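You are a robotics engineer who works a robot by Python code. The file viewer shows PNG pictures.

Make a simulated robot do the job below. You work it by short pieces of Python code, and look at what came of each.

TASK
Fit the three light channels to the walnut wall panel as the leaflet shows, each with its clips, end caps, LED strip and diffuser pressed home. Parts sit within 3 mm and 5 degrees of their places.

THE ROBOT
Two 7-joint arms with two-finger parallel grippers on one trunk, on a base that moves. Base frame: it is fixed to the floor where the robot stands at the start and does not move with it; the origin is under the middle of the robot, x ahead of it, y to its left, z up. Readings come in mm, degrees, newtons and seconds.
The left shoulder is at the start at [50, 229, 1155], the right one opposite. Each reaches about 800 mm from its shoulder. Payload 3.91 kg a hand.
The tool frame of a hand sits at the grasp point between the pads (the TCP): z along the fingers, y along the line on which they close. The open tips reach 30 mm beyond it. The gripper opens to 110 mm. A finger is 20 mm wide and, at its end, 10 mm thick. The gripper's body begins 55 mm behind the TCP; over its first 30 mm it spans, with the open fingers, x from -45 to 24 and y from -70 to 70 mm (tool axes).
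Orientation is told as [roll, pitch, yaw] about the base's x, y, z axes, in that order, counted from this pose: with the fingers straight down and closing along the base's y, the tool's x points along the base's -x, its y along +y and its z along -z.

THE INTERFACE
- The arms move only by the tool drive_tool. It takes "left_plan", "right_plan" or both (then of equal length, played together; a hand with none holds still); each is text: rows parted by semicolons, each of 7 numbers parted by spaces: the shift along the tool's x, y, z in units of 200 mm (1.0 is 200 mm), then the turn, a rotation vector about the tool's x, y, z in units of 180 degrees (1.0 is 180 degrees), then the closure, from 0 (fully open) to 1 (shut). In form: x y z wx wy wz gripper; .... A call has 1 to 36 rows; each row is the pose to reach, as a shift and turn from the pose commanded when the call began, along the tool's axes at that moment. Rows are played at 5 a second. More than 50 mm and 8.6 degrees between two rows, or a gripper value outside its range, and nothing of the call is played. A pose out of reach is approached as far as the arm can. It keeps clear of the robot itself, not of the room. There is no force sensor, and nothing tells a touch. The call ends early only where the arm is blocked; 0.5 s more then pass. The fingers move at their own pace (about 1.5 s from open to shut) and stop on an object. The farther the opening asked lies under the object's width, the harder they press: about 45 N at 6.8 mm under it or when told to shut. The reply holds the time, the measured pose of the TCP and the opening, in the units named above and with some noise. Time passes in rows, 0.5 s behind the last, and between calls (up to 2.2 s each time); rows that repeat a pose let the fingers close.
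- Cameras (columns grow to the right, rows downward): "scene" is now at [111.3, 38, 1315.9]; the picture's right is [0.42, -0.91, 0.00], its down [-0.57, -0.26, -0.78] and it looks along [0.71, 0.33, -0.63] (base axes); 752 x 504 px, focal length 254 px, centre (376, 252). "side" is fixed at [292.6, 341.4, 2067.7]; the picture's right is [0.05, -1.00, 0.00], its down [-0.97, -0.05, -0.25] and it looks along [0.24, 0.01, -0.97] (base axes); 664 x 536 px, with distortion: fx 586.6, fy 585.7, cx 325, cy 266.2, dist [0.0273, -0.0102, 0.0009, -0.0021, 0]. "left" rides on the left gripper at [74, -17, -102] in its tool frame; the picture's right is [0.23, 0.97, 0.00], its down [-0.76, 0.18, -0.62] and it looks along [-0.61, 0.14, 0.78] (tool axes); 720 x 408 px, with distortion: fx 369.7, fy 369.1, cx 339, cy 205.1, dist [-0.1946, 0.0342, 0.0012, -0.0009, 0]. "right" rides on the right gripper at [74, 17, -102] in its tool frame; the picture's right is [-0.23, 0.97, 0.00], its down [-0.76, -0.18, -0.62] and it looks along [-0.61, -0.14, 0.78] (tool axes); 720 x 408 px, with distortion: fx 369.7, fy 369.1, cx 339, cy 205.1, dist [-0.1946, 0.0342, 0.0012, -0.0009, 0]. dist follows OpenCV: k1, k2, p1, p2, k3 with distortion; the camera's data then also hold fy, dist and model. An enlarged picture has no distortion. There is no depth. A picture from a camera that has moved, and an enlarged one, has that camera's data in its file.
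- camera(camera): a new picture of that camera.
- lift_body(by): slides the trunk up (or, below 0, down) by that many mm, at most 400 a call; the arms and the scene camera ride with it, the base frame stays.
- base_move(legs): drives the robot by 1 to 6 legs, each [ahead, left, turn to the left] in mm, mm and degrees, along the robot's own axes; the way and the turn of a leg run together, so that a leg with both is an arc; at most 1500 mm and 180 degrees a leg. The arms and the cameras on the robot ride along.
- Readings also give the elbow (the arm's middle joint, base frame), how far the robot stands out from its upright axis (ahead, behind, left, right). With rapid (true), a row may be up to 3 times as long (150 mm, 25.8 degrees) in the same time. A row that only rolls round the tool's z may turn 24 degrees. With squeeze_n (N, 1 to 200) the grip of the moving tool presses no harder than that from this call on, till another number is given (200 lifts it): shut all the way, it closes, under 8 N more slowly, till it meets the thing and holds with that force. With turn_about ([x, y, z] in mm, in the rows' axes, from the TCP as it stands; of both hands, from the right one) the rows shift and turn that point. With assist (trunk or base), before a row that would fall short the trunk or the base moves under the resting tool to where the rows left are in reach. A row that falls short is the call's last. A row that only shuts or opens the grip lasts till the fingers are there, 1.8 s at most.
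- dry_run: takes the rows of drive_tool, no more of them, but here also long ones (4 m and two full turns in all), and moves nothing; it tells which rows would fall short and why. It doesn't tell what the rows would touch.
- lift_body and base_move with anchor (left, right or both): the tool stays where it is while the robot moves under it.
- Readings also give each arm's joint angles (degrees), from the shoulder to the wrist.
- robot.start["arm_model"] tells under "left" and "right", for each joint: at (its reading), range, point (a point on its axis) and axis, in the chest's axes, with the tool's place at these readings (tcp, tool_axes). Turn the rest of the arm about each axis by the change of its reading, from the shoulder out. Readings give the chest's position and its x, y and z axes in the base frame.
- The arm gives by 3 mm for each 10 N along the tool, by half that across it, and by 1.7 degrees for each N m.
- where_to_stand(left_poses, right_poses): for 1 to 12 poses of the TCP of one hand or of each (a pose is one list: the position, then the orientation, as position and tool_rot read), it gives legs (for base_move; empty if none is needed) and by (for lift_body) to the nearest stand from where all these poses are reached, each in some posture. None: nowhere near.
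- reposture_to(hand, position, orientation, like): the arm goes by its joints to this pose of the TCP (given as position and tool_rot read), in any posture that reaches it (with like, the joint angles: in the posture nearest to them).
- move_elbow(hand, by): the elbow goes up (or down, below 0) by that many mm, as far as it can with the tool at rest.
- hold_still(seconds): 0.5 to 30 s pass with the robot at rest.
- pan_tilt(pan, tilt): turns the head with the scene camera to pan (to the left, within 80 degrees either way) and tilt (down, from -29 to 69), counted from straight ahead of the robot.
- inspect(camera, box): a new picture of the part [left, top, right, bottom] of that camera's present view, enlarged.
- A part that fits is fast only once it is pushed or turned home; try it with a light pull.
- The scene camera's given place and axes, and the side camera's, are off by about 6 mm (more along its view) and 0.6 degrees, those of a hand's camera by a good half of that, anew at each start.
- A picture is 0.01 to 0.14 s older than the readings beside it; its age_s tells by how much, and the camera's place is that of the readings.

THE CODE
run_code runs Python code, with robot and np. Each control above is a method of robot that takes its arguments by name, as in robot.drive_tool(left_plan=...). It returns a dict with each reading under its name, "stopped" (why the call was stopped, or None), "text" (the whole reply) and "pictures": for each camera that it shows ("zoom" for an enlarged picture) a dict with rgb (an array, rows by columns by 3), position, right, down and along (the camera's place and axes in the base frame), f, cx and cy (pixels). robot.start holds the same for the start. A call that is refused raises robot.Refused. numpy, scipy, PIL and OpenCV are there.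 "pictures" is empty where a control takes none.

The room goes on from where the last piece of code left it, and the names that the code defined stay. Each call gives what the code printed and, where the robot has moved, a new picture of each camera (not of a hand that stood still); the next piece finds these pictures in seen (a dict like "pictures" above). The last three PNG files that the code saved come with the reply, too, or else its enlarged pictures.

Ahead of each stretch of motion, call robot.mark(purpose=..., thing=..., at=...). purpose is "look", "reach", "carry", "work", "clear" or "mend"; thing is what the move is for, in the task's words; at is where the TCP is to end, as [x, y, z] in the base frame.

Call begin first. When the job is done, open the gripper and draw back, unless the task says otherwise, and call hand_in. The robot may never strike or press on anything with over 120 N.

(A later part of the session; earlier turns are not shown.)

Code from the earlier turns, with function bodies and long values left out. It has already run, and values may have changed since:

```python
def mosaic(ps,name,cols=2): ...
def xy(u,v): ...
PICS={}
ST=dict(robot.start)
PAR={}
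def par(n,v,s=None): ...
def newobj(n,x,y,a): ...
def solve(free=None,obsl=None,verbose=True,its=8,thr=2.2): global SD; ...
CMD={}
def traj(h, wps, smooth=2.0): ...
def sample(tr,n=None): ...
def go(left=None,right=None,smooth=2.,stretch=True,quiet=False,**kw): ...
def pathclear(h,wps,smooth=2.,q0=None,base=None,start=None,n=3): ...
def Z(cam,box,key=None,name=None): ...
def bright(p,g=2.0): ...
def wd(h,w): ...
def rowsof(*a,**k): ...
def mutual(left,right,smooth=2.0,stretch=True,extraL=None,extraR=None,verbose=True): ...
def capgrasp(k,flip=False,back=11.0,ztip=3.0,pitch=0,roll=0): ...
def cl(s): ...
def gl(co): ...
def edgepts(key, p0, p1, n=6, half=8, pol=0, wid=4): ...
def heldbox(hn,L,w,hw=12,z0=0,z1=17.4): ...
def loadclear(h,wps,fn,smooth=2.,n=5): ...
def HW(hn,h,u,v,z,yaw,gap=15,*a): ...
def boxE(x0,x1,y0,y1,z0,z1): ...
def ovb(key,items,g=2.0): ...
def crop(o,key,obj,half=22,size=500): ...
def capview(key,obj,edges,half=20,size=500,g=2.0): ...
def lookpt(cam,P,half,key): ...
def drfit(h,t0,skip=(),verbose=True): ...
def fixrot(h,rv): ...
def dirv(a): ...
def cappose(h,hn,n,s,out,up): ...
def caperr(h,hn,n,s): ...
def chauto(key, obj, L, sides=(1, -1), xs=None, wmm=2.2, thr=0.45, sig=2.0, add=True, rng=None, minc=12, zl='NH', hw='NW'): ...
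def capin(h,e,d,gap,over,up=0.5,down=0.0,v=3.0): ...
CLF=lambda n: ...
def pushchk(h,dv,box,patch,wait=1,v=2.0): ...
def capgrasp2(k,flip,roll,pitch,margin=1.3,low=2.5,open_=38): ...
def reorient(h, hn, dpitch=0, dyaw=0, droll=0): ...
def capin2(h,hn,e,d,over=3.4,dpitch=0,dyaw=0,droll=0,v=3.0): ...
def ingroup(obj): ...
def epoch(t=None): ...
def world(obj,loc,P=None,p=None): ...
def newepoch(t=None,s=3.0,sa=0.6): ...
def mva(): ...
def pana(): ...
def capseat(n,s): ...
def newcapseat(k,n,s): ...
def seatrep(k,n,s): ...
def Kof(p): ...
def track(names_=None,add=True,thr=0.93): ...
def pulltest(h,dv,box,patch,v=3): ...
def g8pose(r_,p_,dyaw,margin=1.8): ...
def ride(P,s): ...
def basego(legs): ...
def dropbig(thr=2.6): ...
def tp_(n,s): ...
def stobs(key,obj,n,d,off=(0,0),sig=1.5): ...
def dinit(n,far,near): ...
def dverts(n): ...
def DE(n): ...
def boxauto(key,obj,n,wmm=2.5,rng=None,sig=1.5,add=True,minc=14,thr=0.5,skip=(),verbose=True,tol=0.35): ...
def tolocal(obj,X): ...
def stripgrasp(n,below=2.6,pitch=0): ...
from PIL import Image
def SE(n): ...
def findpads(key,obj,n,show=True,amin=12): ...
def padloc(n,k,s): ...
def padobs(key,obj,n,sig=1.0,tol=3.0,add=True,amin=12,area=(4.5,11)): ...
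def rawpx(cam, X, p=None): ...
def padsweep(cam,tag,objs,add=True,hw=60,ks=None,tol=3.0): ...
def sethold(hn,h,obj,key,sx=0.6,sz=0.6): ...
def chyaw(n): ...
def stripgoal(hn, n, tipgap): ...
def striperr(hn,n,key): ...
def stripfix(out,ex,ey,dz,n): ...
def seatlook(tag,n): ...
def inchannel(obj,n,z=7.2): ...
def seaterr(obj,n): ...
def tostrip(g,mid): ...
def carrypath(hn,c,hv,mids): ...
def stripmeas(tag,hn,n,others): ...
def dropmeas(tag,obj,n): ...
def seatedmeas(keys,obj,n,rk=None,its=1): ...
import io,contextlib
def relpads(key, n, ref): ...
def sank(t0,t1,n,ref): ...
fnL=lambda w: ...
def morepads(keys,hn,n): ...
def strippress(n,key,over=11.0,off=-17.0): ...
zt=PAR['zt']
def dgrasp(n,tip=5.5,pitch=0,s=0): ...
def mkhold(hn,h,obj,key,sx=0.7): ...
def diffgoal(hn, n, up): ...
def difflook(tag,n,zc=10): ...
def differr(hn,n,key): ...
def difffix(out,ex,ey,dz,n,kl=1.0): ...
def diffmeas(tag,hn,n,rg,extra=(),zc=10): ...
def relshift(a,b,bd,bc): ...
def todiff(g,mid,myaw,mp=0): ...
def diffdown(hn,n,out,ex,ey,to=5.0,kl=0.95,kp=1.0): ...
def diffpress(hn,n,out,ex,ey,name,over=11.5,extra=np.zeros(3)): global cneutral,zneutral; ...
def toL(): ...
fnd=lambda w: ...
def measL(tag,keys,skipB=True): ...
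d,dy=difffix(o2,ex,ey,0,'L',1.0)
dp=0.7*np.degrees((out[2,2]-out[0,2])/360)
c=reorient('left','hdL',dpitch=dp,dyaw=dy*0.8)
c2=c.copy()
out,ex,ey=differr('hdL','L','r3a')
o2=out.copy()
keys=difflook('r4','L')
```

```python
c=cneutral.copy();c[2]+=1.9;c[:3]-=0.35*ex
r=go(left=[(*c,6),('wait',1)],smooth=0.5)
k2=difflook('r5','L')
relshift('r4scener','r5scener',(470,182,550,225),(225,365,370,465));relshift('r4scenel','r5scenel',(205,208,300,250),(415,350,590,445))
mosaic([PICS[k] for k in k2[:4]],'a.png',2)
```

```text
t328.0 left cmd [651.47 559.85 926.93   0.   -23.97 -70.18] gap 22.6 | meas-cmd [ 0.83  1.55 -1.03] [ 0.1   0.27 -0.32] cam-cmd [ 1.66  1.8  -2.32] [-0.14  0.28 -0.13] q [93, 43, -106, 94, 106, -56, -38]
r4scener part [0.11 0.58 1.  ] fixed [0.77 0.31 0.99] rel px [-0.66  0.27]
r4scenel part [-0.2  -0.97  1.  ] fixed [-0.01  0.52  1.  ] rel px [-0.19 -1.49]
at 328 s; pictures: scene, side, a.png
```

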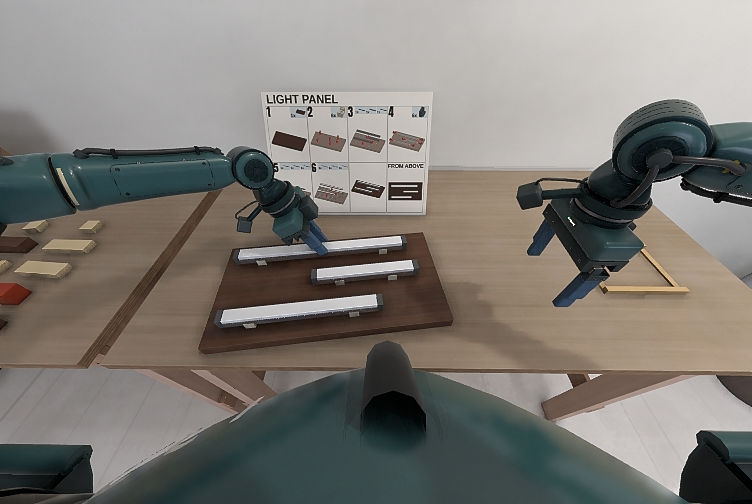

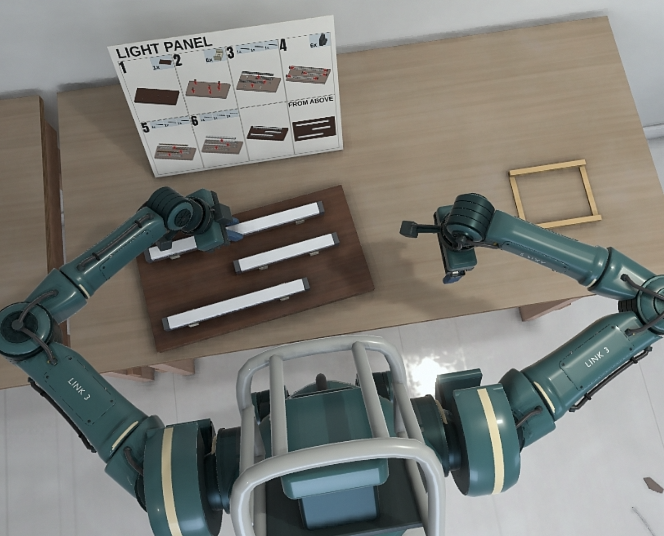

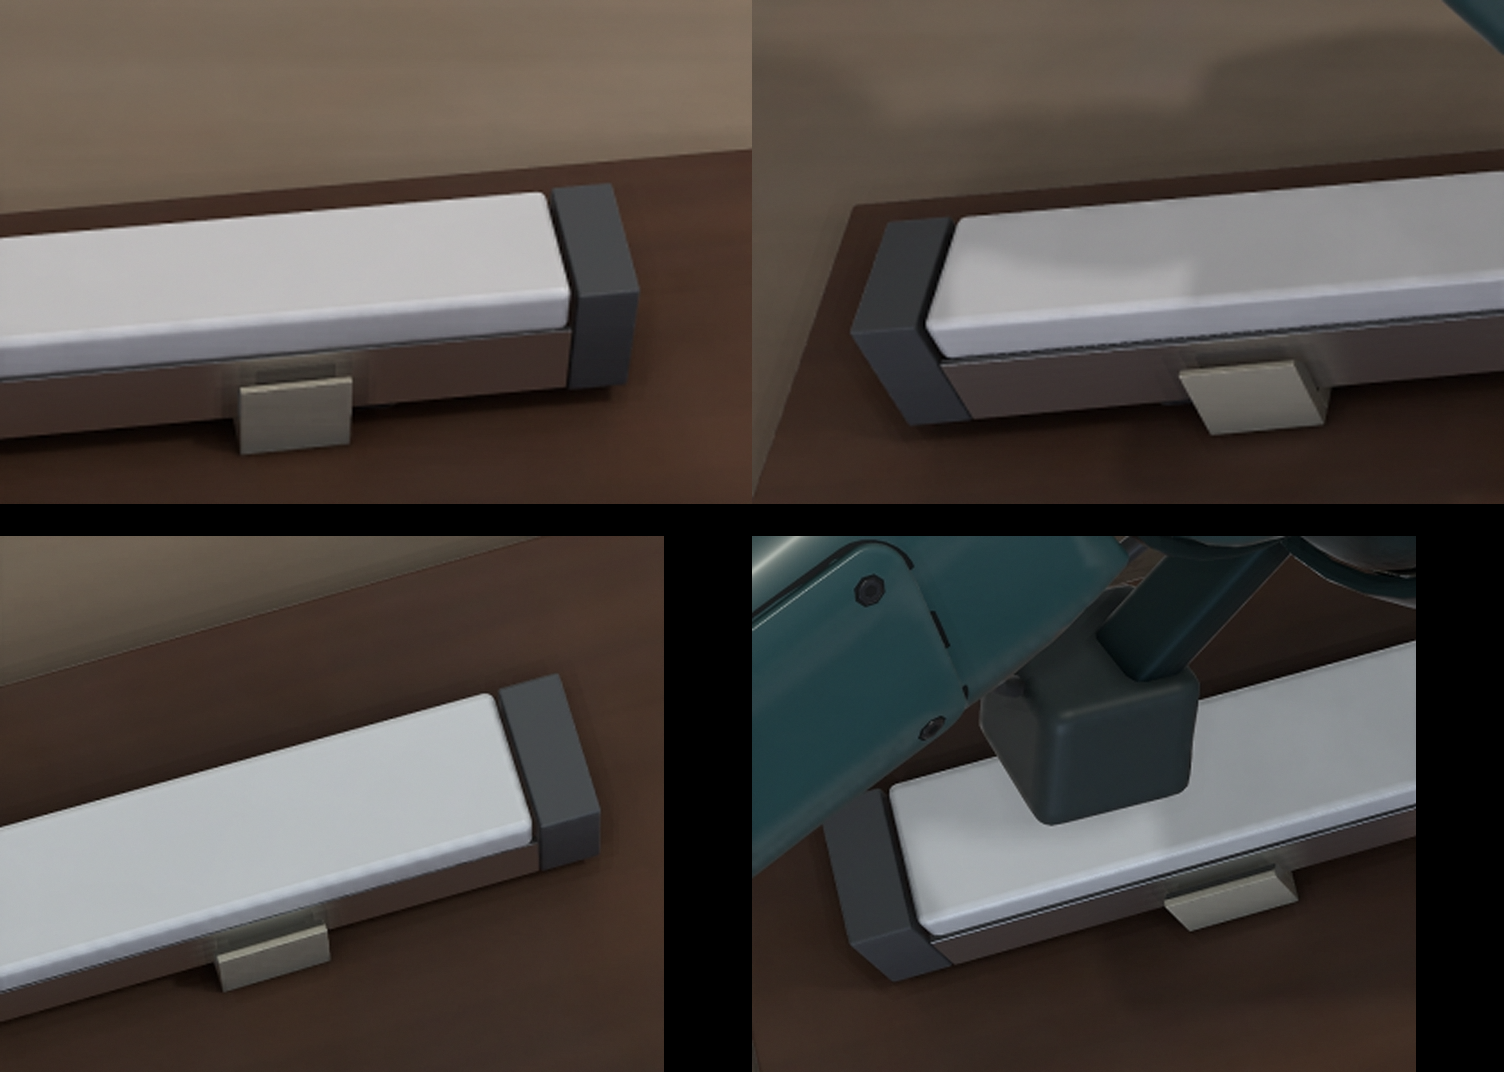

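```python
relshift('r4sidel','r5sidel',(160,360,260,405),(405,325,555,400));relshift('r4sider','r5sider',(420,150,500,200),(205,380,340,465))
c=CMD['left'].copy();cr=cneutral.copy();cr[2]+=0.2
end=np.r_[xy(150,680),zt+185]
robot.mark(purpose='clear',thing='long diffuser',at=[float(x) for x in end])
up=cr[:3]+[0,0,28]-8*ex
w=[(*cr[:6],34),('wait',1),(*up,*cr[3:6],42,13),(*xy(215,520),zt+150,0,-16,-66,80),(*end,0,-8,-58,108)]
pathclear('left',w,n=4);print(np.round(sample(traj('left',w,1.0)),0))
```

```text
r4sidel part [-0.47 -0.34  1.  ] fixed [-0.19 -0.14  1.  ] rel px [-0.28 -0.2 ]
r4sider part [0.17 0.35 1.  ] fixed [0.13 0.06 1.  ] rel px [0.04 0.29]
rows 12 ikerr 0.0 q [ 89.  81. -79. 105.  98. -94. -45.] [((117.0, 0), ('body', 'table')), ((123.2, 0), ('cam', 'table')), ((146.5, 1), ('tip', 'board')), ((151.1, 1), ('finger', 'board'))]
[[ 652.  560.  925.    0.  -24.  -70.   33.]
 [ 651.  561.  930.    0.  -24.  -70.   35.]
 [ 650.  564.  942.    0.  -24.  -70.   39.]
 [ 646.  573.  955.    0.  -23.  -70.   44.]
 [ 630.  606.  973.    0.  -21.  -68.   58.]
 [ 612.  642.  991.    0.  -18.  -67.   73.]
 [ 591.  678. 1004.    0.  -15.  -65.   84.]
 [ 566.  714. 1013.    0.  -13.  -63.   91.]
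 [ 542.  750. 1022.    0.  -11.  -61.   98.]
 [ 518.  785. 1030.    0.   -9.  -59.  105.]
 [ 506.  803. 1035.    0.   -8.  -58.  108.]]
at 328 s; pictures: none, as the robot has not moved
```

```python
r=go(left=[(*cr[:6],34)],smooth=0.5)
assert ST['left_finger_gap']>30
r=go(left=w[2:],smooth=1.5)
K=[]
for n in 'LSM':
    k=difflook('z'+n,n,zc=4);K+=k[:4]
mosaic([PICS[k] for k in K if 'scene' in k],'a.png',2);mosaic([PICS[k] for k in K if 'side' in k],'b.png',2)
a=Z('scene',[190,85,470,365],'zall');Image.fromarray(a['rgb']).save('c.png');print(ST['left_finger_gap'],ST['right_finger_gap'])
```

```text
t328.8 left cmd [651.58 559.52 925.23   0.   -23.97 -70.18] gap 33.9 | meas-cmd [0.72 2.08 1.07] [ 0.    0.27 -0.32] cam-cmd [ 1.52  2.23 -0.17] [-0.11  0.25 -0.12] q [92, 43, -106, 94, 106, -56, -38]
t331.4 left cmd [ 506.    802.74 1034.65    0.     -8.    -58.  ] gap 105.6 | meas-cmd [0.4  2.16 1.15] [-0.1  0.  -0.2] cam-cmd [0.09 2.53 0.73] [-0.21 -0.04 -0.1 ] q [112, 81, -104, 104, 101, -91, -47]
105.6 90.0
at 331 s; pictures: scene, left, side, a.png, b.png, c.png
```

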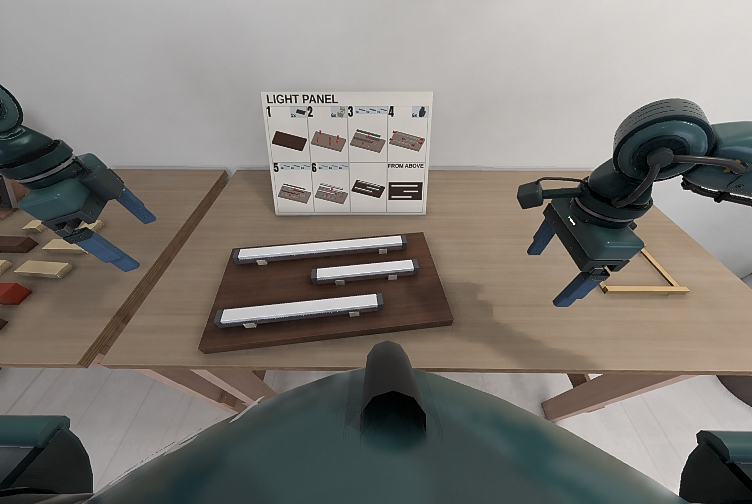

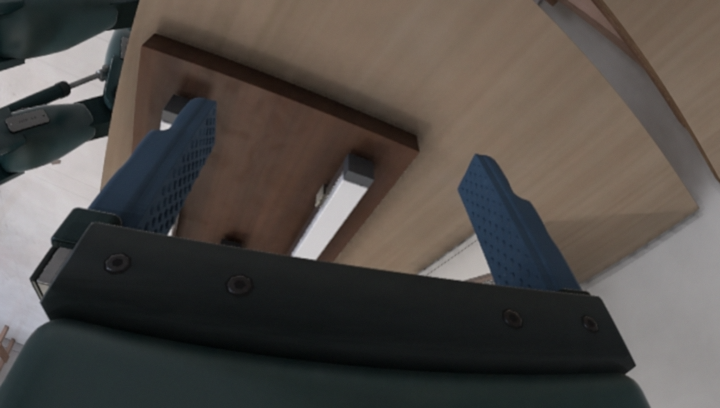

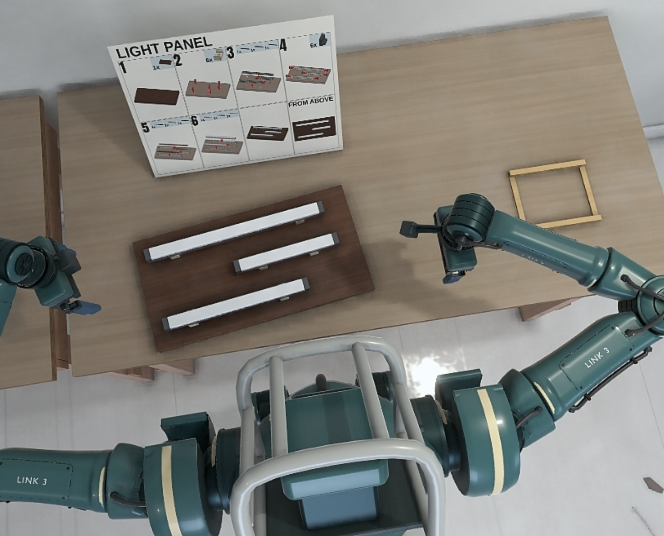

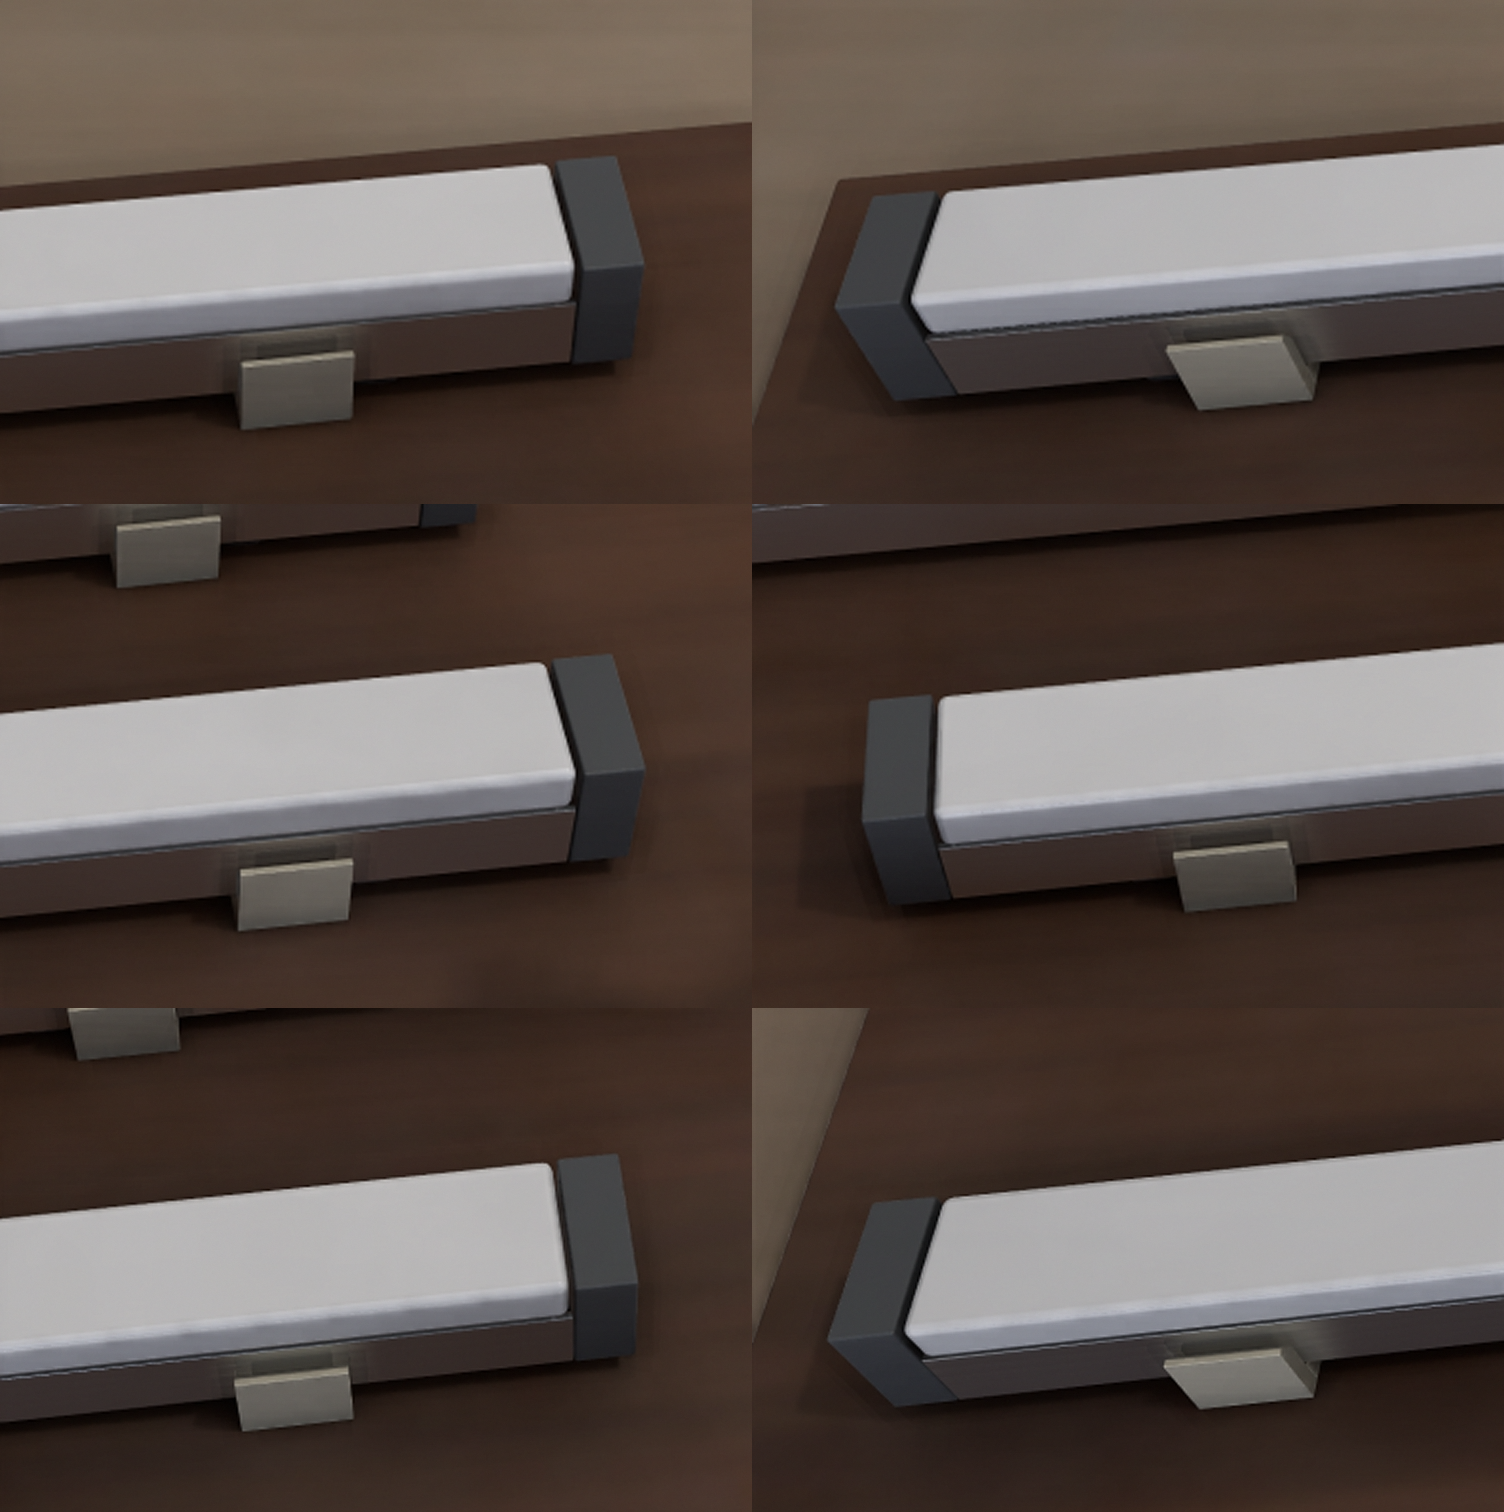

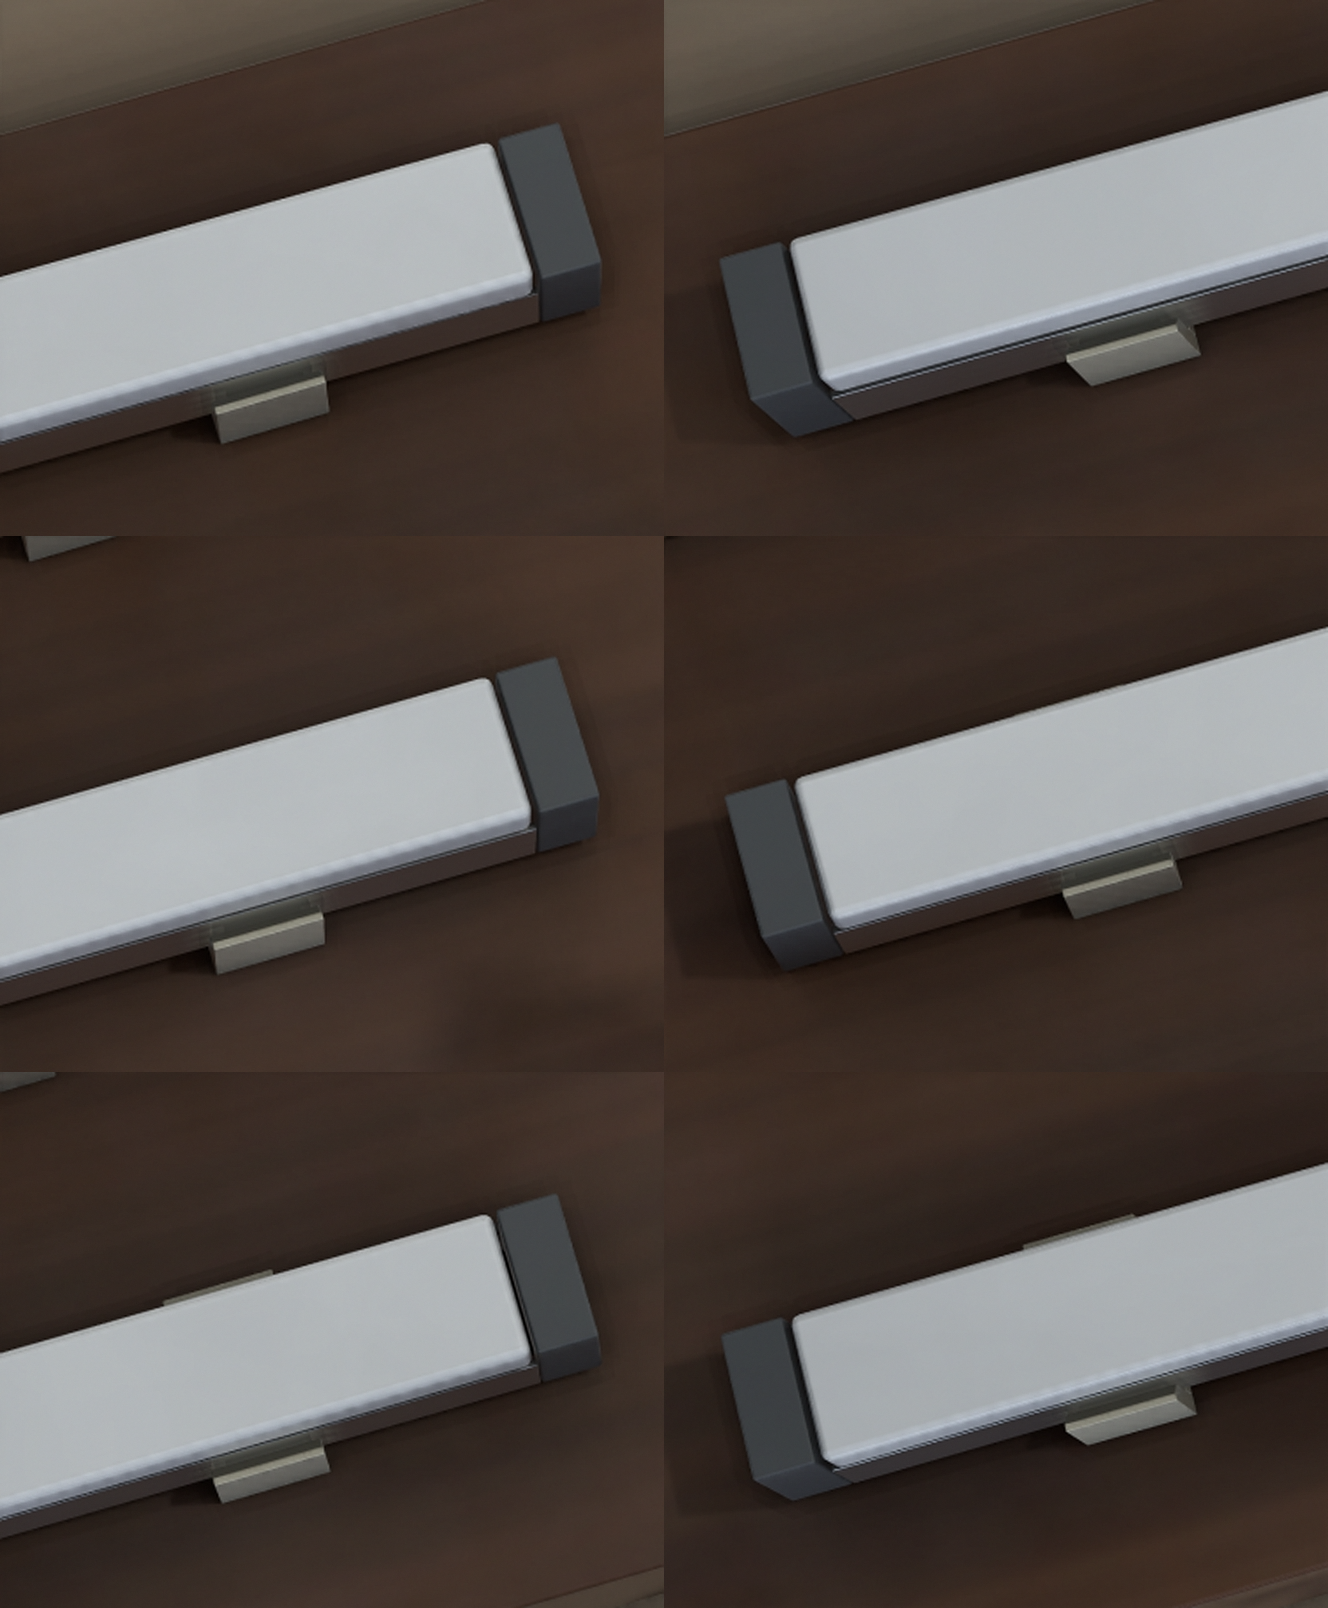

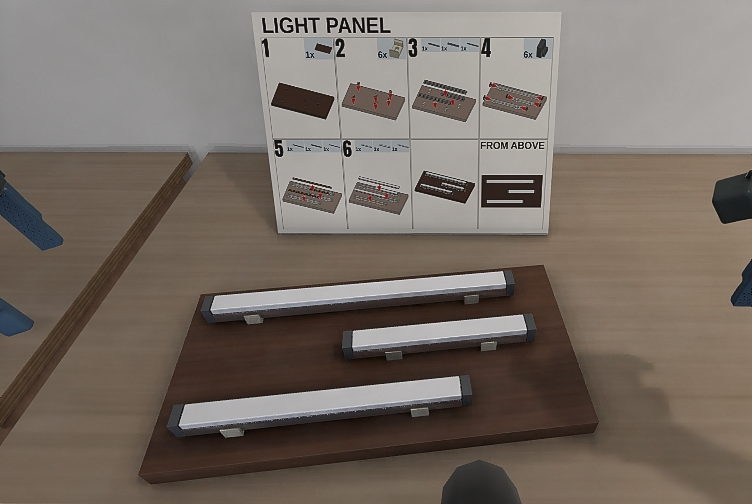

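```python
for n in 'SML':
    obj='fd'+n;newobj(obj,PAR['f'+n+'.x'],PAR['f'+n+'.y'],PAR['f'+n+'.a']);par(obj+'.z',PAR['f'+n+'.z']+13.9,4)
    for k in [f'z{n}{c_}{e}' for c_ in('scene','side') for e in 'rl']:
        boxauto(k,obj,n,wmm=1.0,skip=('side-B',),verbose=True)
        with contextlib.redirect_stdout(io.StringIO()): pass
o=track(thr=0.9)
solve(verbose=False)
for n in 'SML':
    O=world('f'+n,(0,0,0));ex=world('f'+n,(1,0,0))-O;ey=world('f'+n,(0,1,0))-O;L=PAR['L'+n];obj='fd'+n
    print(n,'diffuser axial %.2f'%((world(obj,(0,0,0))-O)@ex),'lateral at ends',[round(float((world(obj,(x,0,0))-O)@ey),2) for x in(-L,L)],'over seat %.2f'%((world(obj,(0,0,0))-O)[2]-13.9))
    c1,c2=[world('pan',(f'{n}{i}a-A',f'{n}{i}b','PT')) for i in(1,2)];m=(c1+c2)/2;print('   channel centre from the clips middle: axial %.2f lateral %.2f'%((O-m)@ex,(O-m)@ey))
a=Z('scene',[385,172,430,205],'zl');b=Z('side',[130,180,380,355],'zs');mosaic([a,b],'a.png',2)
```

```text
zSscener fdS end+H 5/5 [-0.2 -0.2]; side+H 28/28 [-0.6 -0.6 -0.7]
zSscenel fdS side+H 29/29 [-0.5 -0.5 -0.5]; end-H 5/5 [-0.1 -0. ]
zSsider fdS end+H 5/5 [0.1 0.1]; side+H 26/26 [-0.2 -0.2 -0.1]
zSsidel fdS side+H 28/28 [-0.1 -0.1  0.1]; end-H 5/5 [0.1 0.3]
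zMscener fdM end+H 5/5 [ 0.  -0.1]; side+H 28/28 [-0.4 -0.4 -0.4]
zMscenel fdM side+H 27/27 [-0.4 -0.4 -0.4]; end-H 5/5 [-0.3 -0.3]
zMsider fdM end+H 5/5 [0.1 0.1]; side+H 19/25 [0. 0. 0.]
zMsidel fdM side+H 21/27 [0. 0. 0.]; end-H 5/5 [-0.   0.1]
zLscener fdL end+H 5/5 [-0.3 -0.2]; side+H 28/28 [-0.4 -0.5 -0.4]
zLscenel fdL side+H 28/28 [-0.8 -0.8 -0.8]; end-H 5/5 [-0.3 -0.3]
zLsider fdL end+H 5/5 [-0.1 -0.1]; side+H 25/25 [ 0.   0.  -0.1]
zLsidel fdL side+H 28/28 [-0.4 -0.4 -0.5]; end-H 5/5 [-0. -0.]
{'S1': [-1.05, 15.68, 0.94], 'S2': [-1.37, 10.07, 0.95], 'M2': [2.21, 13.98, 0.92], 'L1': [-3.45, 23.75, 0.96]}
S diffuser axial 0.12 lateral at ends [0.0, 0.32] over seat 0.06
   channel centre from the clips middle: axial -0.05 lateral 15.35
M diffuser axial 0.03 lateral at ends [0.05, 0.07] over seat -0.07
   channel centre from the clips middle: axial -0.14 lateral 15.20
L diffuser axial 0.10 lateral at ends [0.52, 0.01] over seat 0.01
   channel centre from the clips middle: axial -0.18 lateral 15.21
at 331 s; pictures: a.png
```

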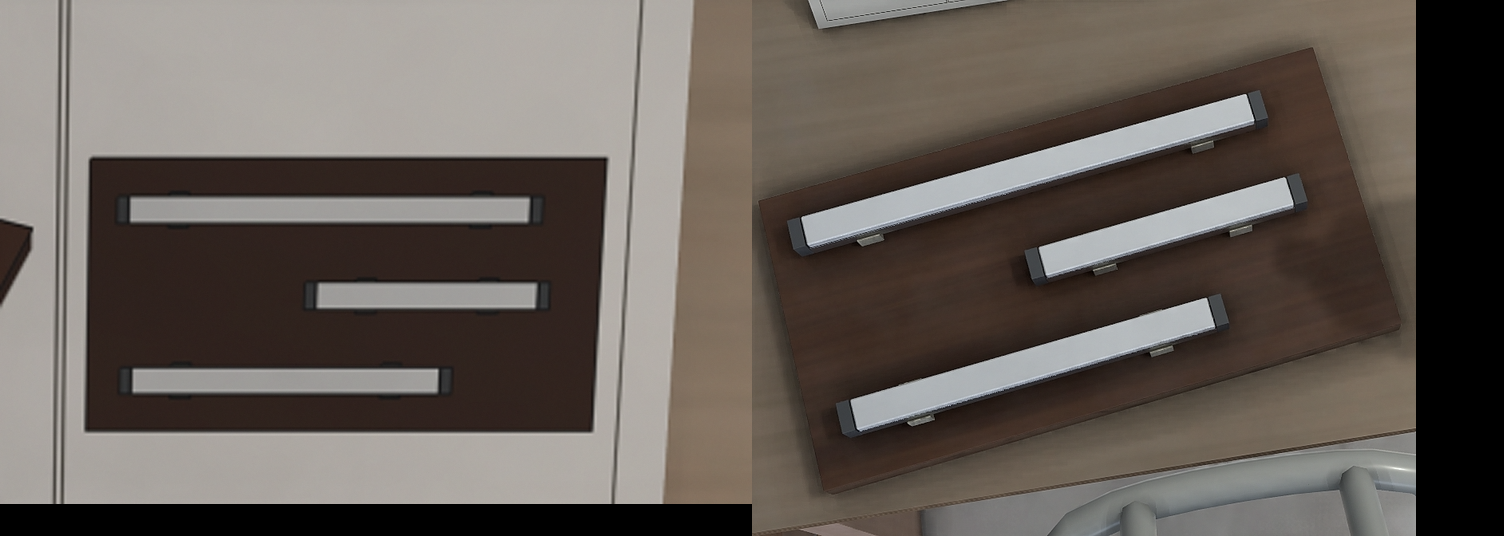

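```python
print(PAR['A'])
for n in 'SML':
    O=world('f'+n,(0,0,0));ex=world('f'+n,(1,0,0))-O;ey=world('f'+n,(0,1,0))-O
    m=np.mean([world('pan',(f'{n}{i}a',f'{n}{i}b','PT')) for i in(1,2)],0);print(n,'axial %.2f lateral %.2f'%((O-m)@ex,(O-m)@ey))
```

```text
15.363641111133592
S axial -0.06 lateral -0.01
M axial -0.13 lateral -0.16
L axial -0.18 lateral -0.16
at 331 s; pictures: none, as the robot has not moved
```

Request:
hand_in()

```text
Handed in.
```

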